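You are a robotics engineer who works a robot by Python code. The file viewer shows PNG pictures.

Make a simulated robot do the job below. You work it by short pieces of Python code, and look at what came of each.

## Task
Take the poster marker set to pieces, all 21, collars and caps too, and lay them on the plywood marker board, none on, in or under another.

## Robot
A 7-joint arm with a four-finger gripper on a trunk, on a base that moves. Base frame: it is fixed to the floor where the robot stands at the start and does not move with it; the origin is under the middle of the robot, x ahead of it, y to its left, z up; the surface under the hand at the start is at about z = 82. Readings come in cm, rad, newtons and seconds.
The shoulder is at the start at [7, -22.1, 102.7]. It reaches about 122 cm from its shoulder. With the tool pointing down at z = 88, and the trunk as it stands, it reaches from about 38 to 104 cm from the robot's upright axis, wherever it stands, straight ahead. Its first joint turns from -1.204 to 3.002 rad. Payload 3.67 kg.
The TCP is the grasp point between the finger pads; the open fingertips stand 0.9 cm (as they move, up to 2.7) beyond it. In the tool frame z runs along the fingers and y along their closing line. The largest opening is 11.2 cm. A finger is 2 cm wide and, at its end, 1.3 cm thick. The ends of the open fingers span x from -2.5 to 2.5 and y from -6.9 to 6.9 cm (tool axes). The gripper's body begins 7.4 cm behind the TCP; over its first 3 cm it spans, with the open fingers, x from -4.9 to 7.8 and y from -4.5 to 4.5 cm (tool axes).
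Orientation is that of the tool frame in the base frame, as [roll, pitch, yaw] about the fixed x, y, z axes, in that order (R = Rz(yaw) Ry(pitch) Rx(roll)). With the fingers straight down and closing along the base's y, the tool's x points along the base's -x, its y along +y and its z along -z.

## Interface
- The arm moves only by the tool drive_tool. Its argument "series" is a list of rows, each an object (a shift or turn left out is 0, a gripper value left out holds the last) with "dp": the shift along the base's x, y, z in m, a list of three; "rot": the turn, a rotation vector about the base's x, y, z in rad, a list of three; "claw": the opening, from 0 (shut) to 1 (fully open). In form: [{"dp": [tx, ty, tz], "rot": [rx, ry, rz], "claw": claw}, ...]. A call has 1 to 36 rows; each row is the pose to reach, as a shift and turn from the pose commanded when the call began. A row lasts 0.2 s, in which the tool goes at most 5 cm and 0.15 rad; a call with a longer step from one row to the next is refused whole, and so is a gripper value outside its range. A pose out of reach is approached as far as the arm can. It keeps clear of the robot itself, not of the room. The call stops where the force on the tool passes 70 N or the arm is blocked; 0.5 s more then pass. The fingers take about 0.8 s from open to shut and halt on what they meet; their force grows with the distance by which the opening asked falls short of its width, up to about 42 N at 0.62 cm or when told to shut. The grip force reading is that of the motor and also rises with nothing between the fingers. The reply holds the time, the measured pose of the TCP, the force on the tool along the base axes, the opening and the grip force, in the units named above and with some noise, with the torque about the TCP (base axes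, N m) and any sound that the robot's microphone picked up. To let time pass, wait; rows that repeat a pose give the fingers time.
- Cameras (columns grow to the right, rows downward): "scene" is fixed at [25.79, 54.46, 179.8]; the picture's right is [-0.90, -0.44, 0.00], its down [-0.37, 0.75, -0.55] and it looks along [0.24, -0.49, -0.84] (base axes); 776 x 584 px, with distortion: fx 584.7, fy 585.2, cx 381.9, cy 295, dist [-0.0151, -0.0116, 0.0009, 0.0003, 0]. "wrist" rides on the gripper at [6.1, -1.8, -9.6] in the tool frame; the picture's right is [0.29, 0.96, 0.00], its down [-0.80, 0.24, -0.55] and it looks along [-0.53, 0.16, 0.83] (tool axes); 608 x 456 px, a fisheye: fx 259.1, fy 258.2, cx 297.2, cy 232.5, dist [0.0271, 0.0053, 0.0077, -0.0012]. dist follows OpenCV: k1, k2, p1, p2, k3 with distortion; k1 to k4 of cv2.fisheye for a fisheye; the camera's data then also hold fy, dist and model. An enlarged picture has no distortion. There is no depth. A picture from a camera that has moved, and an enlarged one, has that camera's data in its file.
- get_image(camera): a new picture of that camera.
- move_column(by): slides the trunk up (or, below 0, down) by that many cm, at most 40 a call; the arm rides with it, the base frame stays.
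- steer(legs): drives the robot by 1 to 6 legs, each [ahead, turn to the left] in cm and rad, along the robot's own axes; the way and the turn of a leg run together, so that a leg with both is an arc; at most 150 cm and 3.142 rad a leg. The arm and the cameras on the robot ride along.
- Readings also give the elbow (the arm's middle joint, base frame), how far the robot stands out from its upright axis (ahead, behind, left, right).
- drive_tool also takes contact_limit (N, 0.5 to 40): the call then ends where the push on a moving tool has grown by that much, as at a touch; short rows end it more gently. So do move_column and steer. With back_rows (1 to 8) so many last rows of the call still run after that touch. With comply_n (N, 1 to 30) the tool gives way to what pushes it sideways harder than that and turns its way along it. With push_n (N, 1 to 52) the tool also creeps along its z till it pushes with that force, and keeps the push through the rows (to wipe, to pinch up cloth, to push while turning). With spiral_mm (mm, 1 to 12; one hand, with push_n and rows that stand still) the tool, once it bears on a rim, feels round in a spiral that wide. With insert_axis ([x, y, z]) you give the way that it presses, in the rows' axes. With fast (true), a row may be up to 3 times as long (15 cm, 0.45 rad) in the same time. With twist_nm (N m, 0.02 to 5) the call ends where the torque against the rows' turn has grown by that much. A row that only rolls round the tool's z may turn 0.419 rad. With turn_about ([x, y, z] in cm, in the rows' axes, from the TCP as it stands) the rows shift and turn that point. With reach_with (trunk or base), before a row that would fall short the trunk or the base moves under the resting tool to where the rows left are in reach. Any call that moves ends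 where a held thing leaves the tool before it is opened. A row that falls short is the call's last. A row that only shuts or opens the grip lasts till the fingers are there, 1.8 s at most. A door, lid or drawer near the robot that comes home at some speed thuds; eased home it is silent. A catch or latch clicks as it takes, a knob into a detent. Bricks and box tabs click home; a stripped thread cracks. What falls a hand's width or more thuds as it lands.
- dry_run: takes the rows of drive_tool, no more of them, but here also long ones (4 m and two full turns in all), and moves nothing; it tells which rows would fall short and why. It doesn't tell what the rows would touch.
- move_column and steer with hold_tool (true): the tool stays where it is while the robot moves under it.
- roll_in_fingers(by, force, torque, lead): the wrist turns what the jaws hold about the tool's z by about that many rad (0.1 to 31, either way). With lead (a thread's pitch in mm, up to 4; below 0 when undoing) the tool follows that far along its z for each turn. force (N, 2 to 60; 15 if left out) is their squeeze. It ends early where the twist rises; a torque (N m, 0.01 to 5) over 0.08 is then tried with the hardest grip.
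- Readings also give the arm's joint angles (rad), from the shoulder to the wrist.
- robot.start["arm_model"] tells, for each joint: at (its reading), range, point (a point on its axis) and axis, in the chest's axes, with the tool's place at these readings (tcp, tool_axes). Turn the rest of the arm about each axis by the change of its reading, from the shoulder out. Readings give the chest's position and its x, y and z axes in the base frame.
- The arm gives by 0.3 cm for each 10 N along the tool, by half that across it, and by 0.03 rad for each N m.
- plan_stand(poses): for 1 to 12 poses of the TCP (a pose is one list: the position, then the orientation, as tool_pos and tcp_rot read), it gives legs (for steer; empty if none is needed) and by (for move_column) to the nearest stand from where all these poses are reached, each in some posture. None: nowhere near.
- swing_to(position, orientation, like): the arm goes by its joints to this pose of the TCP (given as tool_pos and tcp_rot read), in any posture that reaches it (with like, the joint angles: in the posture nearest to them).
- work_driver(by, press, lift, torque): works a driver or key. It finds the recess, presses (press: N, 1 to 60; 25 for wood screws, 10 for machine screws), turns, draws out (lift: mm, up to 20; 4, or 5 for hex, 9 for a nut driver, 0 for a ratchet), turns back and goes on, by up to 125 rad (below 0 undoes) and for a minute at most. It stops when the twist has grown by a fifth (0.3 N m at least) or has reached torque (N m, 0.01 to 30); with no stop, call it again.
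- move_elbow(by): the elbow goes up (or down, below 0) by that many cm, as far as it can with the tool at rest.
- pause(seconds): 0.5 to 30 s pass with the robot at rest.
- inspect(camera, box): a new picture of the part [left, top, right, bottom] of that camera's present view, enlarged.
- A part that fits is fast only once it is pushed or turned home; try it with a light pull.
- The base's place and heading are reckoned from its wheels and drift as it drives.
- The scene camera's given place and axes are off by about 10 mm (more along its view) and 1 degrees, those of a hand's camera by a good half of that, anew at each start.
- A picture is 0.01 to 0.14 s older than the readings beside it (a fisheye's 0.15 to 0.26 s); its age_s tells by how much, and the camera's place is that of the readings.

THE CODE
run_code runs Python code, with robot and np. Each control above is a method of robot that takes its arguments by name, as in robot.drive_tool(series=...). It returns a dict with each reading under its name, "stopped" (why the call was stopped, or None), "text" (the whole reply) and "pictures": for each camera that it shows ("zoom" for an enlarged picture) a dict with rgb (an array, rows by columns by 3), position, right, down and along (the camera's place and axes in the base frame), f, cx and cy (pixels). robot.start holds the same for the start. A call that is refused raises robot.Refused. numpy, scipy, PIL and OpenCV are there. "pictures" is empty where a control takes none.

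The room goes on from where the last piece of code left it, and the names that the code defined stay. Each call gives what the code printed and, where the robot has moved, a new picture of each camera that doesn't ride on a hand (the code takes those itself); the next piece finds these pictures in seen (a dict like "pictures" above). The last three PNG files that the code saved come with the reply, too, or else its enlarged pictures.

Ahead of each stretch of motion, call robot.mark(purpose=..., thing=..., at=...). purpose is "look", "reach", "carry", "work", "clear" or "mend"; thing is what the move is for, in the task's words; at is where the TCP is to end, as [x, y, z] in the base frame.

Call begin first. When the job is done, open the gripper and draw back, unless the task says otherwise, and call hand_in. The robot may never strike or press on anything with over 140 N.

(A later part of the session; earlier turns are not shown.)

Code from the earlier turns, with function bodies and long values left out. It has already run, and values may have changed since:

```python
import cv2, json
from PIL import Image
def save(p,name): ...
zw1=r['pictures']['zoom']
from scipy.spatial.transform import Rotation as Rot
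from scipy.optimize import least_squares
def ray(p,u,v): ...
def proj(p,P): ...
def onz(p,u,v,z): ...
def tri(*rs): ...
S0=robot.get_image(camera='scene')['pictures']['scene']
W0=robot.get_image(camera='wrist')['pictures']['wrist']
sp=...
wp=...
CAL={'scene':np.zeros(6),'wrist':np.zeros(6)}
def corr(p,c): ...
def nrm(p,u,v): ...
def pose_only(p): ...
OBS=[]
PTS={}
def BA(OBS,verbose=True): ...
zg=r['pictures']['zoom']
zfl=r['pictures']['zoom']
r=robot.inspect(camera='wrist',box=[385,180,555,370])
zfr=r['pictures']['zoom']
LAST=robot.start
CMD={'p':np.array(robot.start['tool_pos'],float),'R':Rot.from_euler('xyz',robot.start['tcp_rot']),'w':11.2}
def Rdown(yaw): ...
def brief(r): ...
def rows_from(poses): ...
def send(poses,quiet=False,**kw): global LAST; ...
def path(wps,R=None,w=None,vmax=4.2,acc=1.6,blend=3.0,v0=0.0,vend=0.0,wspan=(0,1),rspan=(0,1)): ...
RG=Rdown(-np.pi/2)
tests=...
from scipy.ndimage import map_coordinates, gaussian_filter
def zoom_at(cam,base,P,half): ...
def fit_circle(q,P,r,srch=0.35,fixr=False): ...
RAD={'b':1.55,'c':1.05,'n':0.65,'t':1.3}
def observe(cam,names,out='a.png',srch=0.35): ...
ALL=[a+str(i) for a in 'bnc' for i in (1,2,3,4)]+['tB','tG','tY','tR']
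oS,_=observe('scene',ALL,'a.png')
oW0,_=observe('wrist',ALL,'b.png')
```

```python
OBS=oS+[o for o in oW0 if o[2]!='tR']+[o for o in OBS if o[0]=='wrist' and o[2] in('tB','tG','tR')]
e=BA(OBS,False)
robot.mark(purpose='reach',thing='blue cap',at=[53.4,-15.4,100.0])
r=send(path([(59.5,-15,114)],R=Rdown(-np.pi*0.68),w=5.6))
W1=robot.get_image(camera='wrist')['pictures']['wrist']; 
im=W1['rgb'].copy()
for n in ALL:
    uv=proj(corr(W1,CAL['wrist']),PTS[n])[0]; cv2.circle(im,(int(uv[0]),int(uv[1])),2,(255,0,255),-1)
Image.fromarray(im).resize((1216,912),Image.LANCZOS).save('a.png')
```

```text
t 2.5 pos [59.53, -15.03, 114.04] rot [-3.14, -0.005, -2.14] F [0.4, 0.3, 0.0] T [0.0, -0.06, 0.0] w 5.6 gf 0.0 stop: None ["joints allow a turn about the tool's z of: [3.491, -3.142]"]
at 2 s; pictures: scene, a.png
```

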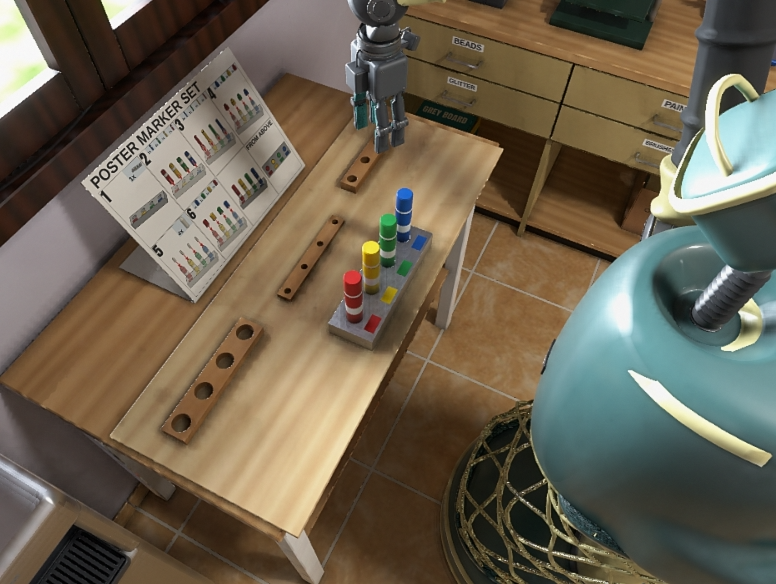

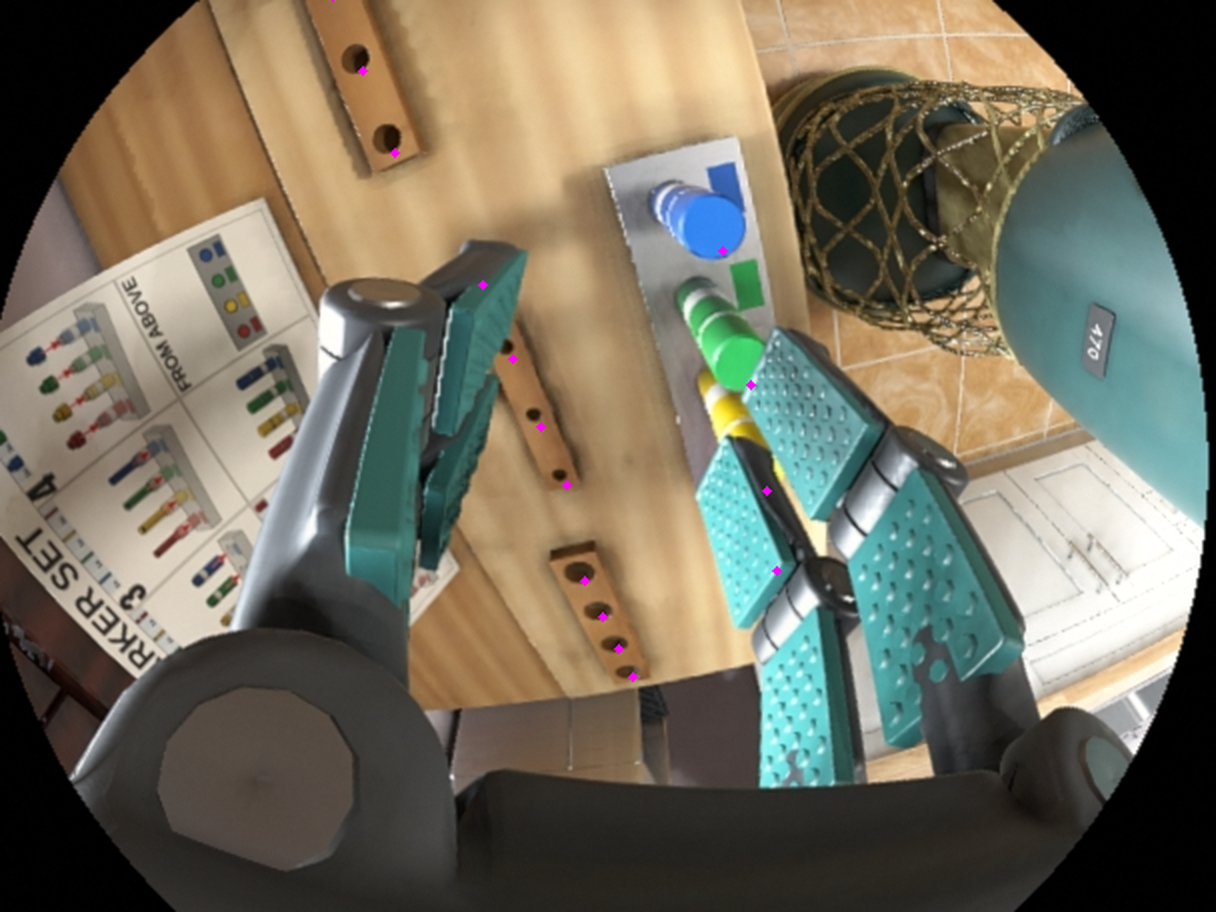

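```python
man={'c3':(356,58),'c4':(387,138),'n3':(534,415),'n4':(560,475),'b1':(579,571),'b2':(597,610),'b3':(613,642),'tB':(714,227)}
tmp=[('wrist',pose_only(W1),k,nrm(W1,v[0]/2-.25,v[1]/2-.25),0.004) for k,v in man.items()]
e=BA(OBS+tmp,False)
oW1,_=observe('wrist',['c3','c4','n3','n4','b1','b2','b3','b4','tB','tG'],'a.png',srch=0.3)
e=BA(OBS+oW1)
```

```text
c3 [-0.    0.03  0.  ] 1.109 0.94
c4 [0.   0.05 0.  ] 1.105 0.99
n3 [0.02 0.12 0.  ] 0.693 1.0
n4 [0.03 0.16 0.  ] 0.692 1.0
b1 [0.07 0.3  0.  ] 1.656 0.98
b2 [0.06 0.36 0.  ] 1.655 0.98
b3 [0.07 0.41 0.  ] 1.647 0.99
b4 [0.09 0.48 0.  ] 1.64 0.94
tB [-0.07  0.09  0.  ] 1.459 0.81
tG [-0.04  0.05  0.  ] 1.407 0.71
scene [ 0.29  0.12 -0.64] [ 0.98 -0.32  0.57]
wrist [-0.1  -0.23  0.51] [-0.55  1.17  0.63]
sd wrist [0.16 0.26 0.33] [0.13 0.36 0.5 ]
b1 [71.12 16.45 86.04] [0.29 0.38 0.72] [0.  0.1 0.2]
b2 [71.02 22.93 86.04] [0.33 0.44 0.72] [0.  0.1 0.1]
b3 [70.91 29.41 86.04] [0.37 0.5  0.72] [0.  0.1 0.1]
b4 [70.8  35.88 86.04] [0.42 0.56 0.72] [0.  0.2 0.1]
c1 [ 72.22 -46.1   86.4 ] [0.16 0.17 0.78] [0.1 0.1]
c2 [ 72.11 -39.58  86.4 ] [0.13 0.13 0.78] [0.1 0.1]
c3 [ 71.99 -33.07  86.4 ] [0.1  0.09 0.78] [0.  0.4 0.4]
c4 [ 71.88 -26.55  86.4 ] [0.08 0.06 0.78] [0.1 0.3 0.1]
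n1 [ 69.66 -14.79  85.26] [0.1  0.13 0.74] [0.1 0.1]
n2 [69.56 -8.29 85.26] [0.14 0.18 0.74] [0. 0.]
n3 [69.44 -1.8  85.26] [0.17 0.23 0.74] [0. 0. 0.]
n4 [69.33  4.7  85.26] [0.21 0.29 0.74] [0.1 0.  0.1]
tB [ 54.43 -15.7  100.32] [0.14 0.15 0.63] [0.2 2.8 0.2]
tG [ 54.33  -8.72 100.32] [0.16 0.2  0.63] [0.1 2.3 0.1]
tR [ 54.09   5.29 100.32] [0.24 0.29 0.63] [0.1 2.4]
tY [ 54.23  -1.71 100.32] [0.19 0.23 0.63] [0.1 0.2]
at 2 s; pictures: a.png
```

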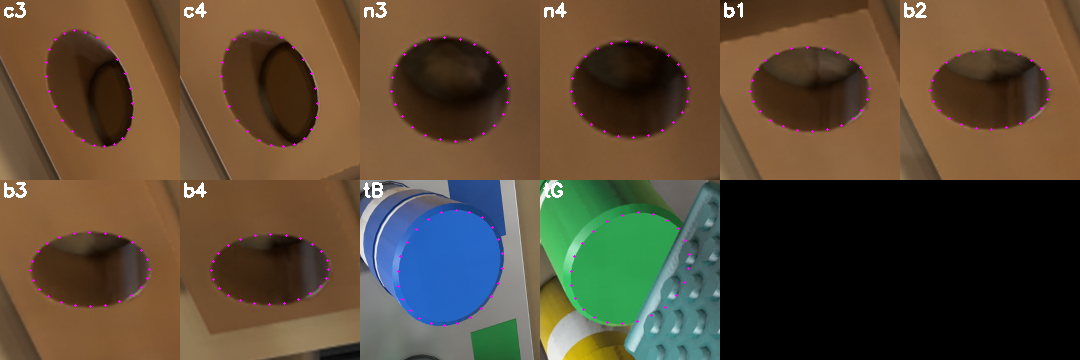

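```python
Rt=Rot.from_euler('xyz',robot.start['tcp_rot']).as_matrix(); pt=np.array(robot.start['tool_pos'])
FT=[(zfl,(481,148),(2.5,-5.6,0.9)),(zfl,(483,269),(0.5,-5.6,.9)),(zfl,(481,318),(-.5,-5.6,.9)),(zfl,(481,412),(-2.5,-5.6,.9)),
    (zfr,(152,93),(2.5,5.6,.9)),(zfr,(97,167),(.5,5.6,.9)),(zfr,(78,200),(-.5,5.6,.9)),(zfr,(34,255),(-2.5,5.6,.9))]
for c in (np.zeros(6),CAL['wrist']):
    print('cal',c)
    for z,uv,X in FT:
        o,d=ray(corr(z,c),*uv); o=Rt.T@(o-pt); d=Rt.T@d
        print(X, o+d*(0.9-o[2])/d[2], o)
for uv in [(400,240),(463,258),(493,270),(557,288)]:
    o,d=ray(corr(zg,CAL['scene']),*uv); o=Rt.T@(o-pt); d=Rt.T@d
    print(o+d*(-5.6-o[1])/d[1])
for i in range(4):
    q=robot.get_image(camera='wrist'); p=q['pictures']['wrist']; print(p['position'],list(p['along']),list(p['right']),q.get('tool_pos'),q.get('tcp_rot'))
```

```text
cal [0. 0. 0. 0. 0. 0.]
(2.5, -5.6, 0.9) [ 3.47 -5.91  0.9 ] [ 6.08 -1.72 -9.72]
(0.5, -5.6, 0.9) [ 1.19 -5.81  0.9 ] [ 6.08 -1.72 -9.72]
(-0.5, -5.6, 0.9) [ 0.08 -5.82  0.9 ] [ 6.08 -1.72 -9.72]
(-2.5, -5.6, 0.9) [-2.41 -5.75  0.9 ] [ 6.08 -1.72 -9.72]
(2.5, 5.6, 0.9) [3.66 7.1  0.9 ] [ 6.08 -1.72 -9.72]
(0.5, 5.6, 0.9) [1.4  7.08 0.9 ] [ 6.08 -1.72 -9.72]
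(-0.5, 5.6, 0.9) [0.28 7.22 0.9 ] [ 6.08 -1.72 -9.72]
(-2.5, 5.6, 0.9) [-1.95  7.12  0.9 ] [ 6.08 -1.72 -9.72]
cal [-0.   -0.    0.01 -0.55  1.17  0.63]
(2.5, -5.6, 0.9) [ 2.05 -6.1   0.9 ] [ 4.66 -1.87 -9.84]
(0.5, -5.6, 0.9) [-0.26 -6.03  0.9 ] [ 4.66 -1.87 -9.84]
(-0.5, -5.6, 0.9) [-1.39 -6.05  0.9 ] [ 4.66 -1.87 -9.84]
(-2.5, -5.6, 0.9) [-3.9  -6.01  0.9 ] [ 4.66 -1.87 -9.84]
(2.5, 5.6, 0.9) [2.11 7.07 0.9 ] [ 4.66 -1.87 -9.84]
(0.5, 5.6, 0.9) [-0.18  7.03  0.9 ] [ 4.66 -1.87 -9.84]
(-0.5, 5.6, 0.9) [-1.32  7.16  0.9 ] [ 4.66 -1.87 -9.84]
(-2.5, 5.6, 0.9) [-3.59  7.04  0.9 ] [ 4.66 -1.87 -9.84]
[-2.38 -5.6  -0.33]
[-0.33 -5.6  -0.39]
[ 0.63 -5.6  -0.31]
[ 2.68 -5.6  -0.38]
[ 57.85 -21.14 123.75] [np.float64(0.1523), np.float64(0.5297), np.float64(-0.8344)] [np.float64(-0.9615), np.float64(0.275), np.float64(-0.0009)] None None
[ 57.85 -21.14 123.75] [np.float64(0.1523), np.float64(0.5297), np.float64(-0.8344)] [np.float64(-0.9615), np.float64(0.275), np.float64(-0.0009)] None None
[ 57.85 -21.14 123.75] [np.float64(0.1523), np.float64(0.5297), np.float64(-0.8344)] [np.float64(-0.9615), np.float64(0.275), np.float64(-0.0009)] None None
[ 57.85 -21.14 123.75] [np.float64(0.1523), np.float64(0.5297), np.float64(-0.8344)] [np.float64(-0.9615), np.float64(0.275), np.float64(-0.0009)] None None
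at 2 s; pictures: none, as the robot has not moved
```

```python
FIX=[('wrist',pose_only(z),nrm(z,*uv),pt+Rt@np.array(X),0.008) for z,uv,X in FT]
FIX+=[('scene',pose_only(zg),nrm(zg,*uv),pt+Rt@np.array([x,-5.6,0.9]),0.002) for uv,x in [((400,240),-2.5),((463,258),-.5),((493,270),.5),((557,288),2.5)]]
def Rmat(p):
    U,_,Vt=np.linalg.svd(np.stack([p['right'],p['down'],p['along']],1)); return U@Vt
def BA(OBS,verbose=True):
    names=sorted({o[2] for o in OBS}); names=[n for n in names if sum(o[2]==n for o in OBS)>=2]
    ob=[o for o in OBS if o[2] in names]
    P0=[]
    for n in names:
        rs=[]
        for cam,p,k,d,s in ob:
            if k==n:
                q=corr(p,CAL[cam]); rs.append((q['position'],d[0]*q['right']+d[1]*q['down']+d[2]*q['along']))
        P0.append(tri(*rs)[0])
    N=len(names)
    views=sorted({tuple(o[1]['position']) for o in ob if o[0]=='wrist'})
    vi=np.array([views.index(tuple(o[1]['position'])) if o[0]=='wrist' else -1 for o in ob]+[-1]*len(FIX))
    idx=np.array([names.index(o[2]) for o in ob]+list(range(N,N+len(FIX))))
    isw=np.array([o[0]=='wrist' for o in ob+FIX]); Rm=np.array([Rmat(o[1]) for o in ob+FIX]); T=np.array([o[1]['position'] for o in ob+FIX])
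    D=np.array([o[3] for o in ob]+[o[2] for o in FIX]); SG=np.array([o[4] for o in ob+FIX]); PF=np.array([o[3] for o in FIX])
    groups={}
    for i,n in enumerate(names): groups.setdefault(n[0],[]).append(i)
    def raw(x):
        P=np.vstack([x[12:12+3*N].reshape(-1,3),PF]); V=np.vstack([x[12+3*N:].reshape(-1,6),np.zeros(6)])[vi]
        d=P[idx]-T-V[:,3:]; d=d-np.cross(V[:,:3],d)
        c=np.einsum('nji,nj->ni',Rm,d); out=np.zeros_like(c)
        for m,cc in((~isw,x[:6]),(isw,x[6:12])): out[m]=(c[m]-cc[3:])@Rot.from_rotvec(cc[:3]).as_matrix()
        return out/np.linalg.norm(out,axis=1)[:,None]-D
    def f(x):
        P=x[12:12+3*N].reshape(-1,3); V=x[12+3*N:].reshape(-1,6)
        r=[(raw(x)/SG[:,None]).ravel(),x[:3]/0.015,x[3:6]/np.array([1,1,2]),x[6:9]/0.012,x[9:12]/np.array([.8,.8,1.6]),V[:,:3].ravel()/0.002,V[:,3:].ravel()/0.05]
        for g in 'cnbtl':
            if g in groups: r.append((P[groups[g],2]-P[groups[g],2].mean())/0.02)
        return np.concatenate(r)
    s=least_squares(f,np.concatenate([CAL['scene'],CAL['wrist'],np.ravel(P0),np.zeros(6*len(views))]),loss='soft_l1',f_scale=2.5,x_scale='jac')
    CAL['scene']=s.x[:6];CAL['wrist']=s.x[6:12]
    sd=np.sqrt(np.diag(np.linalg.inv(s.jac.T@s.jac)))
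    for i,n in enumerate(names): PTS[n]=s.x[12+3*i:15+3*i]
    e=np.linalg.norm(raw(s.x),axis=1)
    if verbose:
        for cam in CAL: print(cam,np.degrees(CAL[cam][:3]),CAL[cam][3:])
        print('views',s.x[12+3*N:].reshape(-1,6)*[1e3,1e3,1e3,1,1,1]); print('fix',e[len(ob):]*1000)
        for i,n in enumerate(names): print(n,PTS[n],sd[12+3*i:15+3*i],np.round(e[idx==i]*1000,1))
OBS=[o for o in OBS if o[4]<0.004]+[(o[0],o[1],o[2],o[3],o[4]*(2 if o[2][0]=='t' else 1)) for o in oW1]+[o for o in OBS if o[4]>=0.004]
BA(OBS)
```

```text
scene [-0.11  0.39 -0.6 ] [ 0.37 -0.28  1.26]
wrist [-0.23 -0.27  0.83] [-0.71  0.22  1.91]
views [[-0.09  0.27  0.43 -0.    0.01 -0.01]
 [-0.13 -0.44 -0.53  0.01 -0.    0.01]]
fix [4.2  1.56 3.91 7.03 3.42 2.31 5.31 4.88 0.34 0.26 0.42 0.32]
b1 [71.38 16.47 84.44] [0.21 0.35 0.37] [0.  0.1 0.1]
b2 [71.31 22.98 84.44] [0.23 0.41 0.37] [0.  0.1 0.1]
b3 [71.23 29.49 84.44] [0.26 0.47 0.37] [0.  0.1 0.1]
b4 [71.16 36.   84.44] [0.29 0.53 0.37] [0.  0.2 0.2]
c1 [ 72.11 -46.12  84.82] [0.19 0.29 0.45] [0. 0.]
c2 [ 72.04 -39.61  84.82] [0.17 0.24 0.45] [0.1 0.1]
c3 [ 71.96 -33.12  84.82] [0.15 0.19 0.45] [0.1 0.2 0.3]
c4 [ 71.88 -26.61  84.82] [0.14 0.14 0.45] [0.  0.2 0.1]
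n1 [ 69.74 -14.85  83.66] [0.13 0.13 0.39] [0. 0.]
n2 [69.67 -8.34 83.66] [0.14 0.16 0.39] [0. 0.]
n3 [69.59 -1.84 83.66] [0.15 0.2  0.39] [0.  0.  0.1]
n4 [69.51  4.68 83.66] [0.17 0.26 0.39] [0.1 0.  0.1]
tB [ 54.55 -15.76  98.87] [0.13 0.11 0.26] [0.1 0.6 1.2]
tG [54.47 -8.79 98.87] [0.13 0.15 0.26] [0.1 0.7 2.8]
tR [54.3   5.23 98.87] [0.17 0.24 0.26] [0.1 2.8]
tY [54.39 -1.78 98.87] [0.15 0.18 0.26] [0.1 0.1]
at 2 s; pictures: none, as the robot has not moved
```

```python
r=send(path([(54.55,-15.76,108),(54.55,-15.76,104)],R=RG,rspan=(0,0.8)))
oW2,W2=observe('wrist',['c3','c4','n1','b1','b2','b3','b4','tB','tG','tY','tR'],'a.png',srch=0.25)
Image.fromarray(W2['rgb']).resize((1216,912),Image.LANCZOS).save('b.png')
def ruler(z,cam,xy,r,z0,z1,name,step=0.5):
    q=corr(z,CAL[cam]); im=z['rgb'].copy(); k=2; im=cv2.resize(im,None,fx=k,fy=k,interpolation=cv2.INTER_CUBIC)
    d=q['position'][:2]-xy; d/=np.linalg.norm(d)
    for h in np.arange(z0,z1+.01,step):
        uv=(proj(q,[*(xy+r*d),h])[0]+.5)*k-.5; u,v=int(round(uv[0])),int(round(uv[1]))
        full=abs(h-round(h))<.01
        cv2.line(im,(u-(12 if full else 5),v),(u+(12 if full else 5),v),(0,255,255),1)
        if full: cv2.putText(im,str(int(round(h))),(u+15,v+5),0,0.5,(0,255,255),1)
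    Image.fromarray(im).save(name)
zs1=robot.inspect(camera='scene',box=[315,262,400,350])['pictures']['zoom']
ruler(zs1,'scene',PTS['tR'][:2],1.55,84,100,'c.png')
```

```text
t 4.4 pos [54.69, -15.65, 104.01] rot [-3.136, -0.002, -1.573] F [-0.2, -0.5, 0.3] T [0.02, 0.0, 0.0] w 5.6 gf 0.1 stop: None ["joints allow a turn about the tool's z of: [4.014, -2.618]"]
n1 [-0.03  0.03  0.  ] 0.691 1.0
b1 [-0.03  0.01  0.  ] 1.743 0.43
b2 [0.05 0.1  0.  ] 1.434 0.52
b3 [-0.03 -0.17  0.  ] 1.567 0.36
b4 [0.07 0.01 0.  ] 1.579 0.37
tB [ 0.05 -0.06  0.  ] 1.51 0.87
tG [0.02 0.04 0.  ] 1.399 0.93
tY [0.02 0.01 0.  ] 1.394 0.96
tR [ 0.04 -0.02  0.  ] 1.392 0.99
at 4 s; pictures: scene, a.png, b.png, c.png
```

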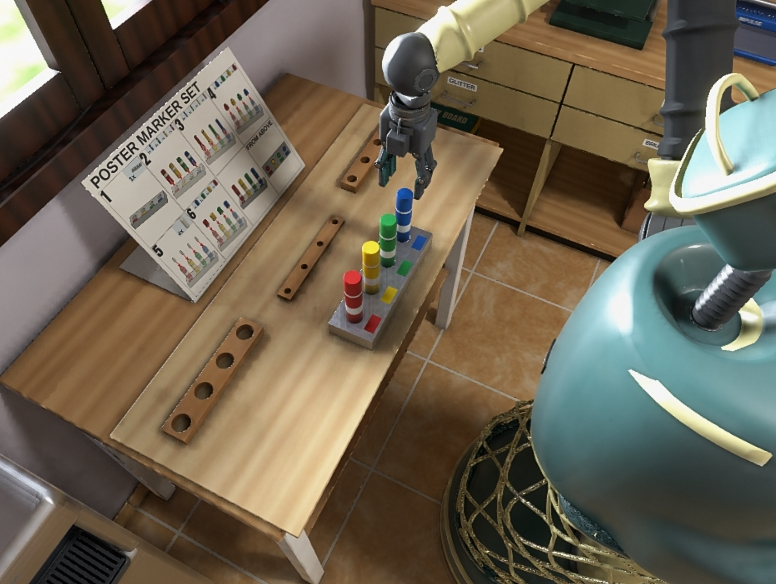

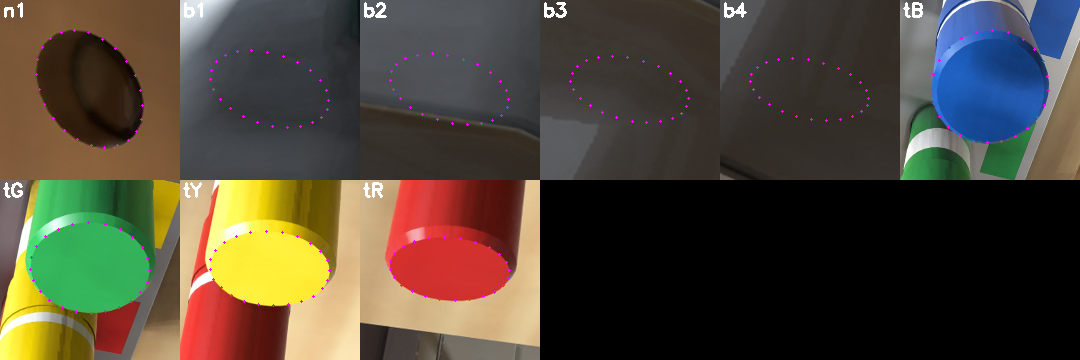

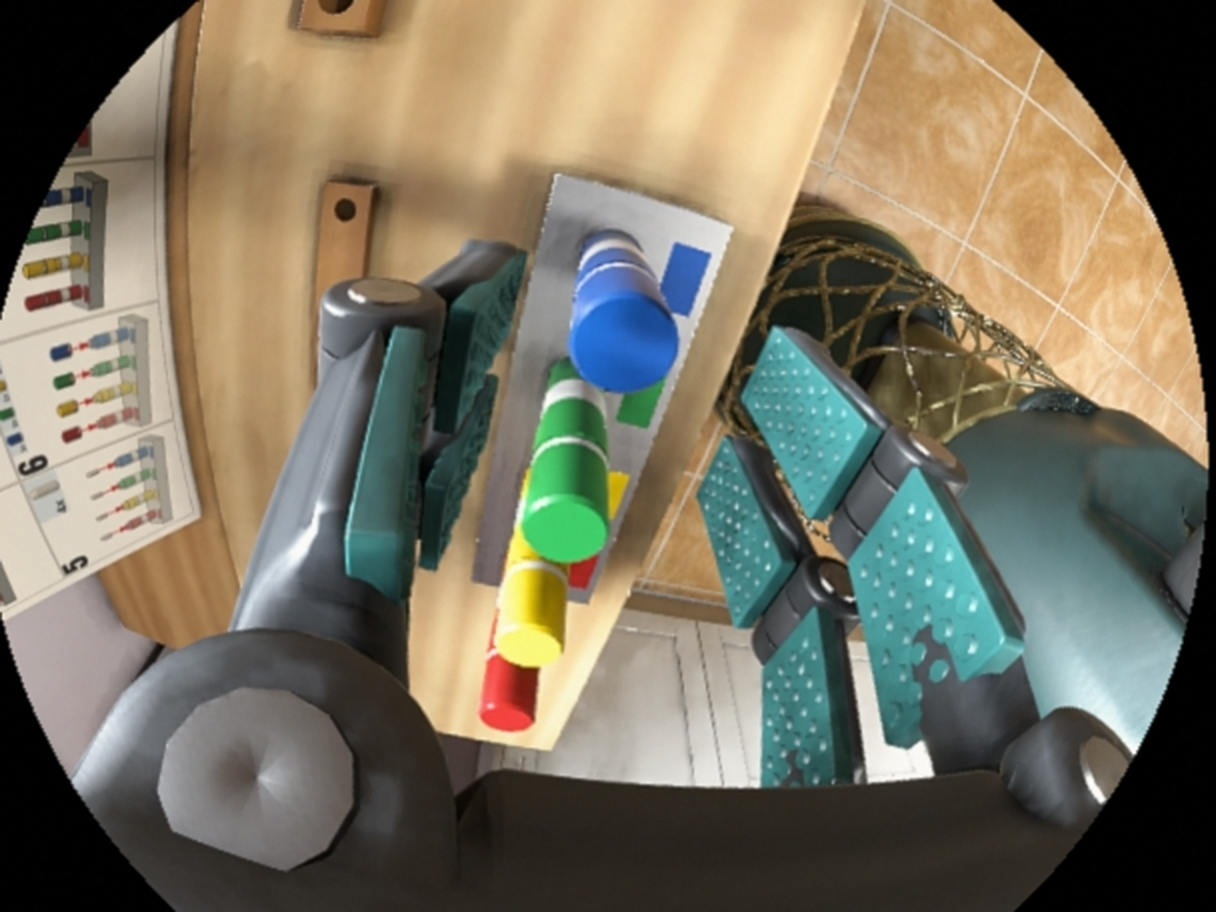

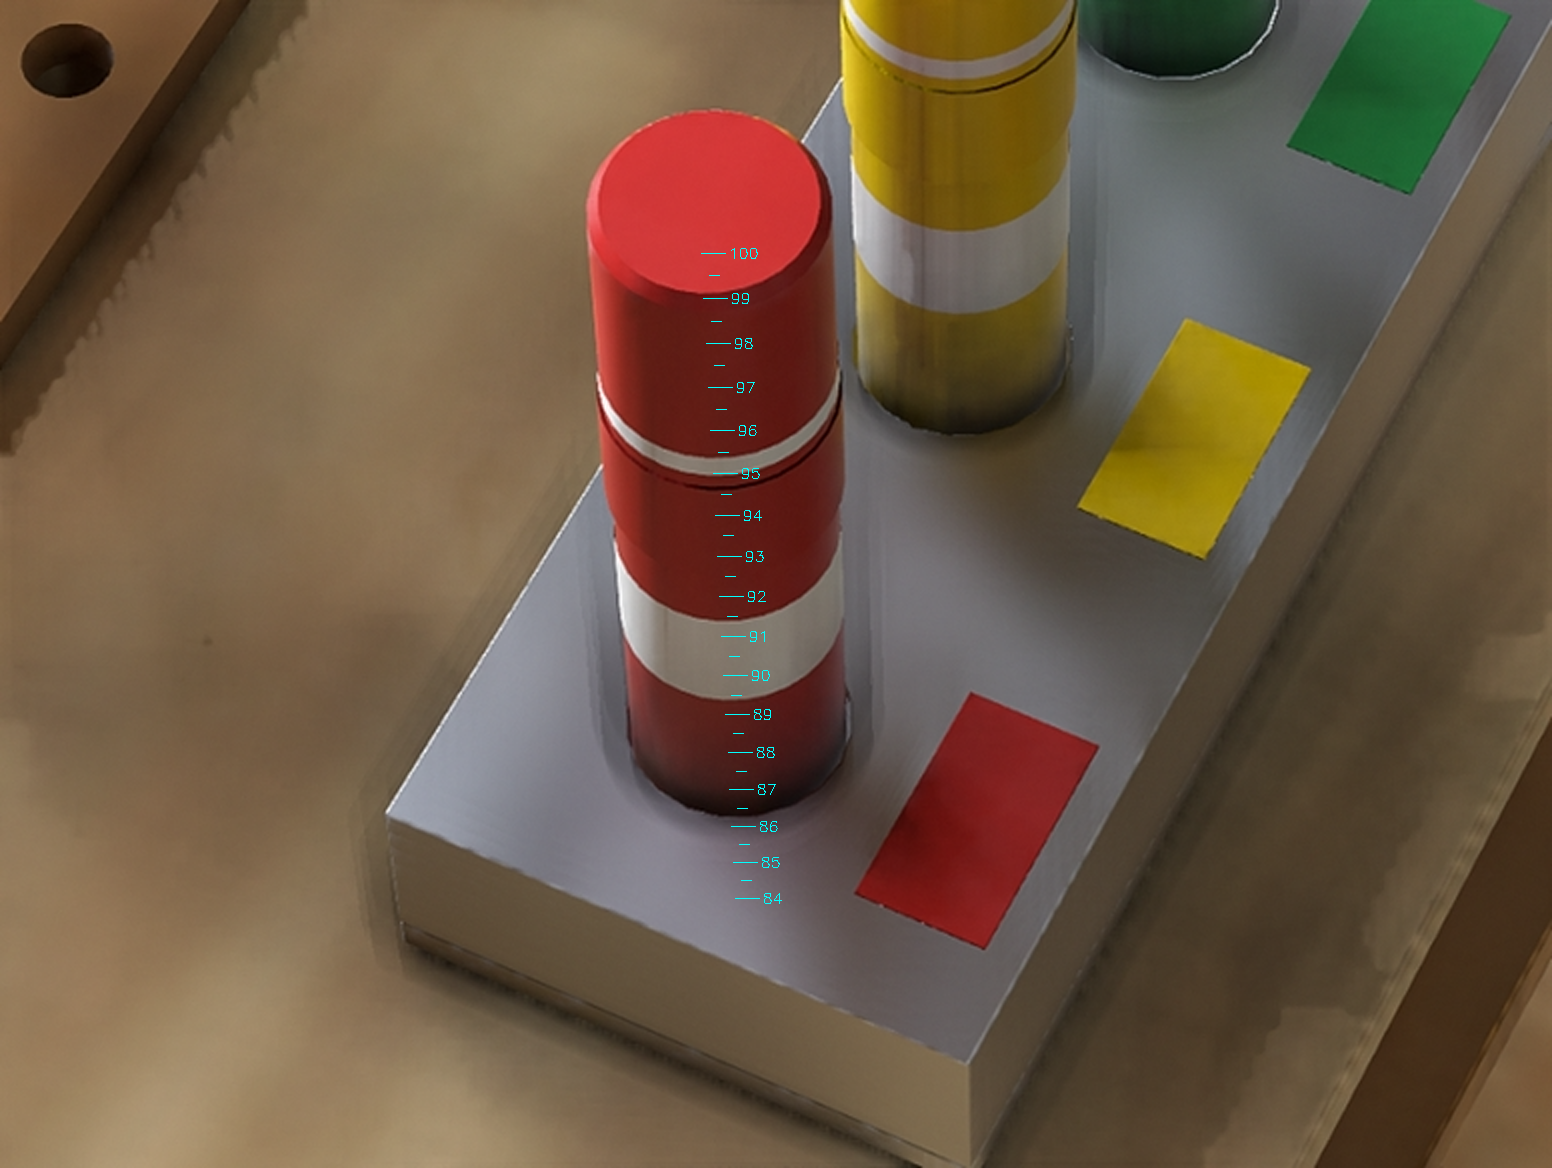

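```python
OBS+= [(o[0],o[1],o[2],o[3],o[4]*(1.5 if o[2][0]=='t' else 1)) for o in oW2 if o[2] in('n1','tG','tY','tR')]
BA(OBS)
def toolframe(r): return np.array(r['tool_pos'],float),Rot.from_euler('xyz',r['tcp_rot']).as_matrix()
p_,R_=toolframe(LAST)
for uv,y in [((526,252),-2.8),((772,327),2.8),((740,400),2.8),((726,437),2.8),((696,492),2.8),((889,428),2.8)]:
    o,d=ray(corr(W2,CAL['wrist']),uv[0]/2-.25,uv[1]/2-.25); o=R_.T@(o-p_); d=R_.T@d
    print(o+d*(y-o[1])/d[1])
Sc=corr(S0,CAL['scene']); zq=corr(zs1,CAL['scene'])
print('stand corners',[onz(zq,u/2,v/2,86.3) for u,v in[(387,813),(970,1062)]])
A=onz(zq,387/2,813/2,86.3)
for h in (82,82.5,83): print(h,proj(zq,[A[0],A[1],h])*2)
print('board corner',tri(ray(Sc,298,535),ray(corr(zw1,CAL['wrist']),475,347),ray(corr(W2,CAL['wrist']),552/2,750/2)))
for s in [(111,436),(298,535),(501,148),(364,102)]: print(onz(Sc,*s,82.4))
print([onz(corr(W2,CAL['wrist']),u/2,v/2,86.3) for u,v in[(556,175),(733,229)]])
print(LAST['joint angles'],LAST['elbow'])
```

```text
scene [-0.13  0.43 -0.55] [ 0.27 -0.29  1.21]
wrist [-0.23 -0.31  0.86] [-0.7   0.22  1.91]
views [[-0.1  -0.27  0.3  -0.   -0.01  0.  ]
 [ 0.08  0.44  0.26 -0.    0.01 -0.01]
 [ 0.08 -0.47 -0.67  0.01 -0.    0.01]]
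fix [3.48 2.01 4.12 6.92 3.71 1.92 5.55 4.61 0.39 0.19 0.48 0.24]
b1 [71.41 16.49 84.43] [0.18 0.22 0.23] [0.1 0.1 0.1]
b2 [71.35 23.   84.43] [0.2  0.26 0.23] [0.  0.2 0.1]
b3 [71.28 29.52 84.43] [0.23 0.29 0.23] [0.  0.1 0.1]
b4 [71.21 36.03 84.43] [0.26 0.33 0.23] [0.  0.2 0.2]
c1 [ 72.09 -46.13  84.78] [0.16 0.21 0.31] [0. 0.]
c2 [ 72.02 -39.63  84.78] [0.14 0.18 0.31] [0. 0.]
c3 [ 71.95 -33.13  84.78] [0.12 0.14 0.31] [0.1 0.3 0.3]
c4 [ 71.88 -26.61  84.78] [0.11 0.11 0.31] [0.1 0.2 0.1]
n1 [ 69.73 -14.84  83.63] [0.09 0.09 0.24] [0.  0.3 0.2]
n2 [69.68 -8.33 83.63] [0.11 0.12 0.24] [0. 0.]
n3 [69.6  -1.82 83.63] [0.12 0.14 0.24] [0.  0.  0.1]
n4 [69.53  4.7  83.64] [0.14 0.17 0.24] [0.1 0.1 0.1]
tB [ 54.55 -15.74  98.86] [0.08 0.09 0.14] [0.1 0.5 1.1]
tG [54.48 -8.75 98.86] [0.08 0.1  0.14] [0.1 1.  2.8 0.4]
tR [54.33  5.26 98.86] [0.12 0.17 0.14] [0.1 3.1 0.3]
tY [54.41 -1.75 98.86] [0.1  0.13 0.14] [0.  0.  0.1]
[ 2.68 -2.8   1.62]
[2.42 2.8  2.67]
[0.48 2.8  2.64]
[-0.5   2.8   2.46]
[-2.4   2.8   2.66]
[ 2.78  2.8  -2.54]
stand corners [array([57.92,  8.8 , 86.3 ]), array([48.96,  8.66, 86.3 ])]
82 [[406.67 965.53]]
82.5 [[404.45 948.3 ]]
83 [[402.21 930.95]]
board corner (array([44.71, 42.33, 82.71]), [0.07, 0.05, 0.04])
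[81.43 42.95 82.4 ]
[44.83 42.33 82.4 ]
[ 46.25 -53.58  82.4 ]
[ 82.81 -53.5   82.4 ]
[array([ 58.24, -19.11,  86.3 ]), array([ 49.23, -19.11,  86.3 ])]
[2.773, 0.616, 0.661, 2.166, -0.784, -1.169, -0.635] [25.64, -50.05, 142.41]
at 4 s; pictures: none, as the robot has not moved
```

```python
def sync():
    CMD['p']=np.array(LAST['tool_pos'],float); CMD['R']=Rot.from_euler('xyz',LAST['tcp_rot'])
def grip(w,**kw): return send([(CMD['p'],CMD['R'],w)],**kw)
M={k:PTS['t'+k][:2].copy() for k in 'BGYR'}
NAME={'B':'blue','G':'green','Y':'yellow','R':'red'}
ZB=82.6
sync()
ps=path([(*M['B'],98.4)],R=RG,acc=1.2)
r=send(ps)
r=grip(2.3)
def wshot(name,box=None):
    if box is None:
        p=robot.get_image(camera='wrist')['pictures']['wrist']; Image.fromarray(p['rgb']).resize((912,684),Image.LANCZOS).save(name)
    else:
        p=robot.inspect(camera='wrist',box=box)['pictures']['zoom']; save(p,name)
    return p
def sshot(name,P,half=40):
    uv=proj(corr(S0,CAL['scene']),P)[0]
    p=robot.inspect(camera='scene',box=[int(uv[0]-half*1.33),int(uv[1]-half),int(uv[0]+half*1.33),int(uv[1]+half)])['pictures']['zoom']; save(p,name); return p
wshot('a.png'); sshot('b.png',[*M['B'],95],45)
```

```text
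t 5.9 pos [54.32, -15.85, 98.35] rot [3.139, 0.006, -1.572] F [-0.2, -0.7, -0.5] T [-0.01, 0.0, 0.02] w 5.6 gf 0.1 stop: None ["joints allow a turn about the tool's z of: [4.363, -2.618]"]
t 6.7 pos [54.42, -15.84, 98.44] rot [3.133, 0.002, -1.572] F [0.8, -0.4, 0.5] T [-0.08, -0.11, -0.02] w 2.89 gf 32.6 stop: None ['mean force: [0.13, -0.05, 0.95]', "joints allow a turn about the tool's z of: [4.363, -2.618]"]
at 7 s; pictures: scene, a.png, b.png
```

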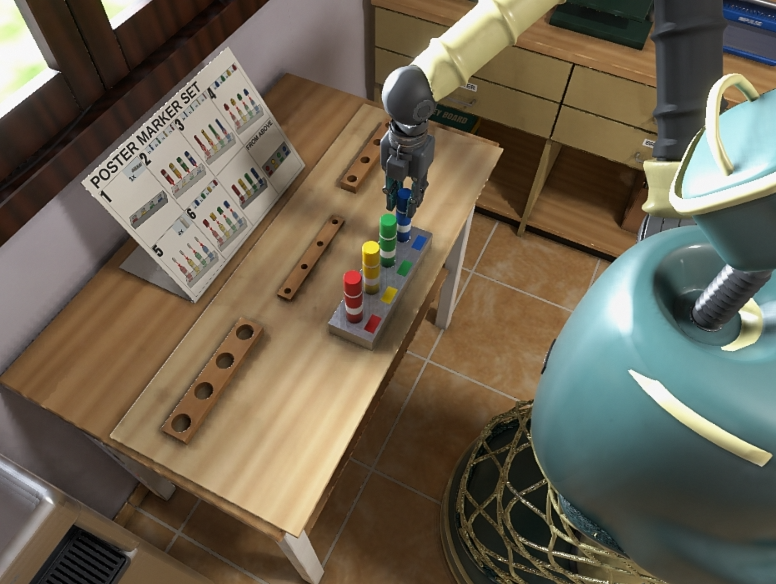

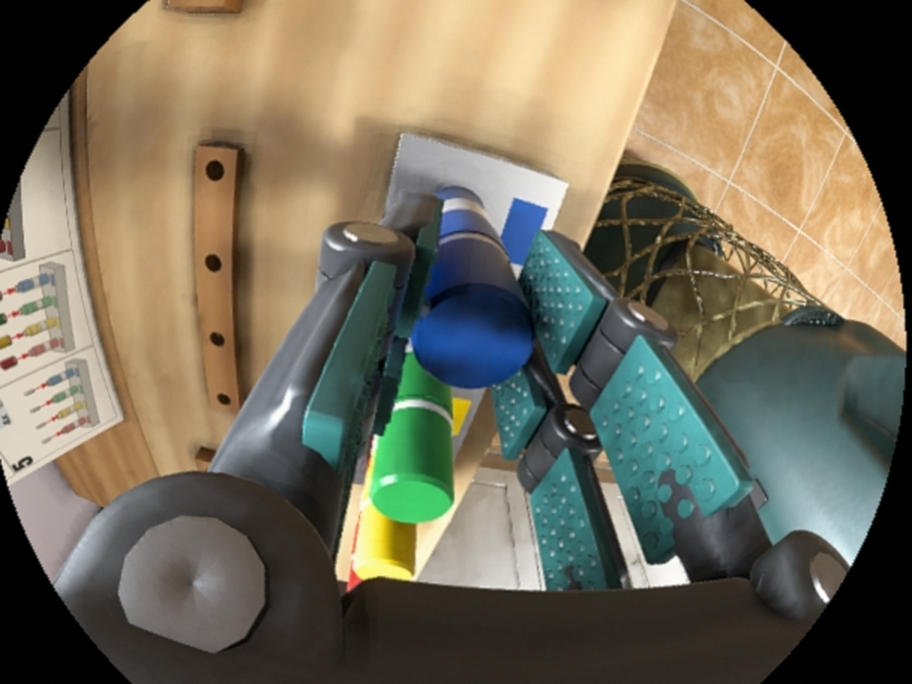

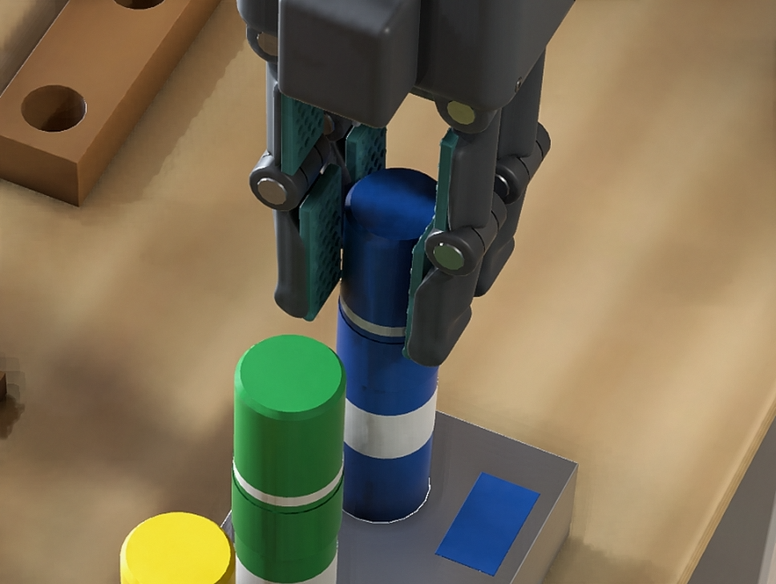

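```python
robot.mark(purpose='work',thing='blue cap',at=[54.5,-15.75,101.0])
p0=CMD['p'].copy()
r=send([(p0+[0,0,h],CMD['R'],None) for h in (0.15,0.3,0.45,0.6,0.8,1.0,1.25,1.5)],contact_limit=25)
print(r['text'])
wshot('a.png'); sshot('b.png',[*M['B'],93],45)
```

```text
t 8.8 pos [54.47, -15.88, 99.8] rot [3.135, 0.002, -1.572] F [-0.4, -1.6, -0.7] T [0.04, -0.04, 0.02] w 2.89 gf 32.6 stop: None ["joints allow a turn about the tool's z of: [4.189, -2.618]"]
time: 8.8
tool_pos: [54.47, -15.88, 99.8]
tcp_rot: [3.135, 0.002, -1.572]
contact_force: [-0.4, -1.6, -0.7]
wrist_torque: [0.04, -0.04, 0.02]
gripper_width: 2.89
grip_force: 32.6
joint angles: [2.733, 0.609, 0.628, 2.208, -0.826, -1.098, -0.613]
elbow: [27.07, -50.3, 141.83]
joints allow a turn about the tool's z of: [4.189, -2.618]
trunk travel left (down, up): [-47.5, 36.5]
robot x, y, heading: [0.2, 0.24, 0.001]
stands out: [61.0, 28.0, 30.0, 59.6]
chest position: [0.05, -0.13, 102.64]
chest axes: [[1.0, 0.0, -0.0002], [0.0, 1.0, 0.0004], [0.0002, -0.0004, 1.0]]
at 9 s; pictures: scene, a.png, b.png
```

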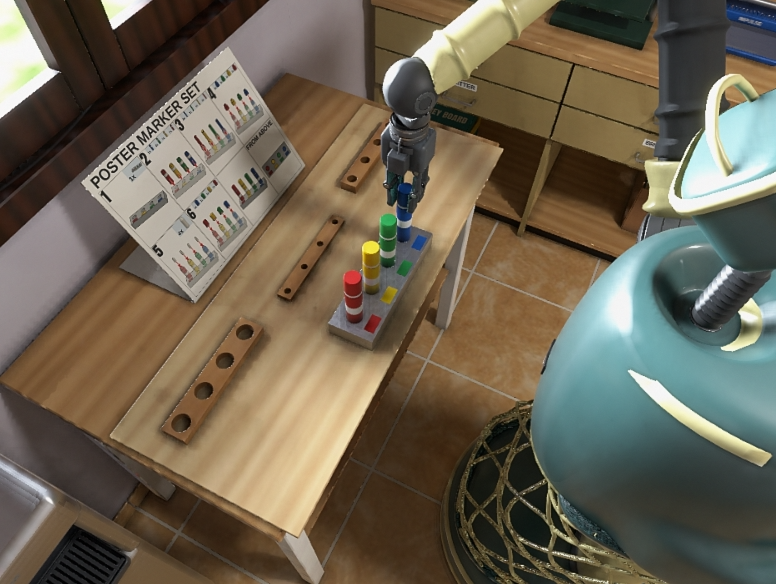

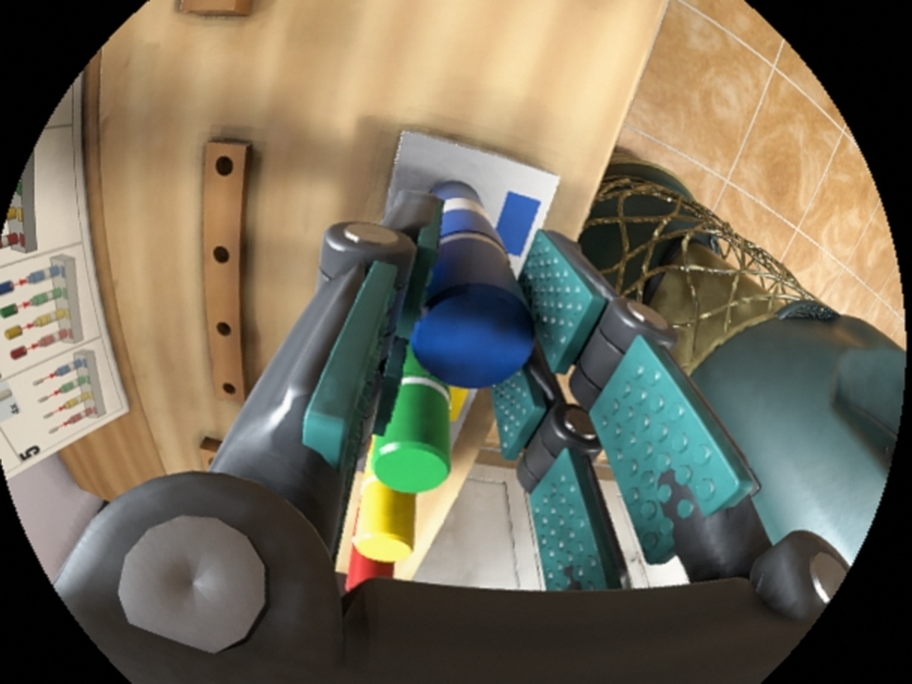

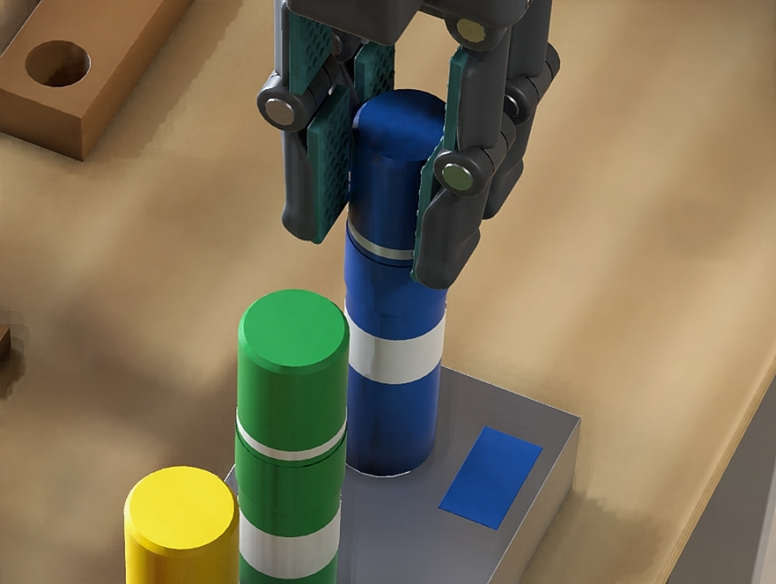

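```python
def big(p,name,k=2): Image.fromarray(p['rgb']).resize((p['rgb'].shape[1]*k,p['rgb'].shape[0]*k),Image.LANCZOS).save(name)
big(robot.inspect(camera='scene',box=[212,60,268,128])['pictures']['zoom'],'a.png')
big(robot.inspect(camera='scene',box=[152,135,212,195])['pictures']['zoom'],'b.png')
big(robot.inspect(camera='scene',box=[185,180,250,250])['pictures']['zoom'],'c.png')
```

```text
at 9 s; pictures: a.png, b.png, c.png
```

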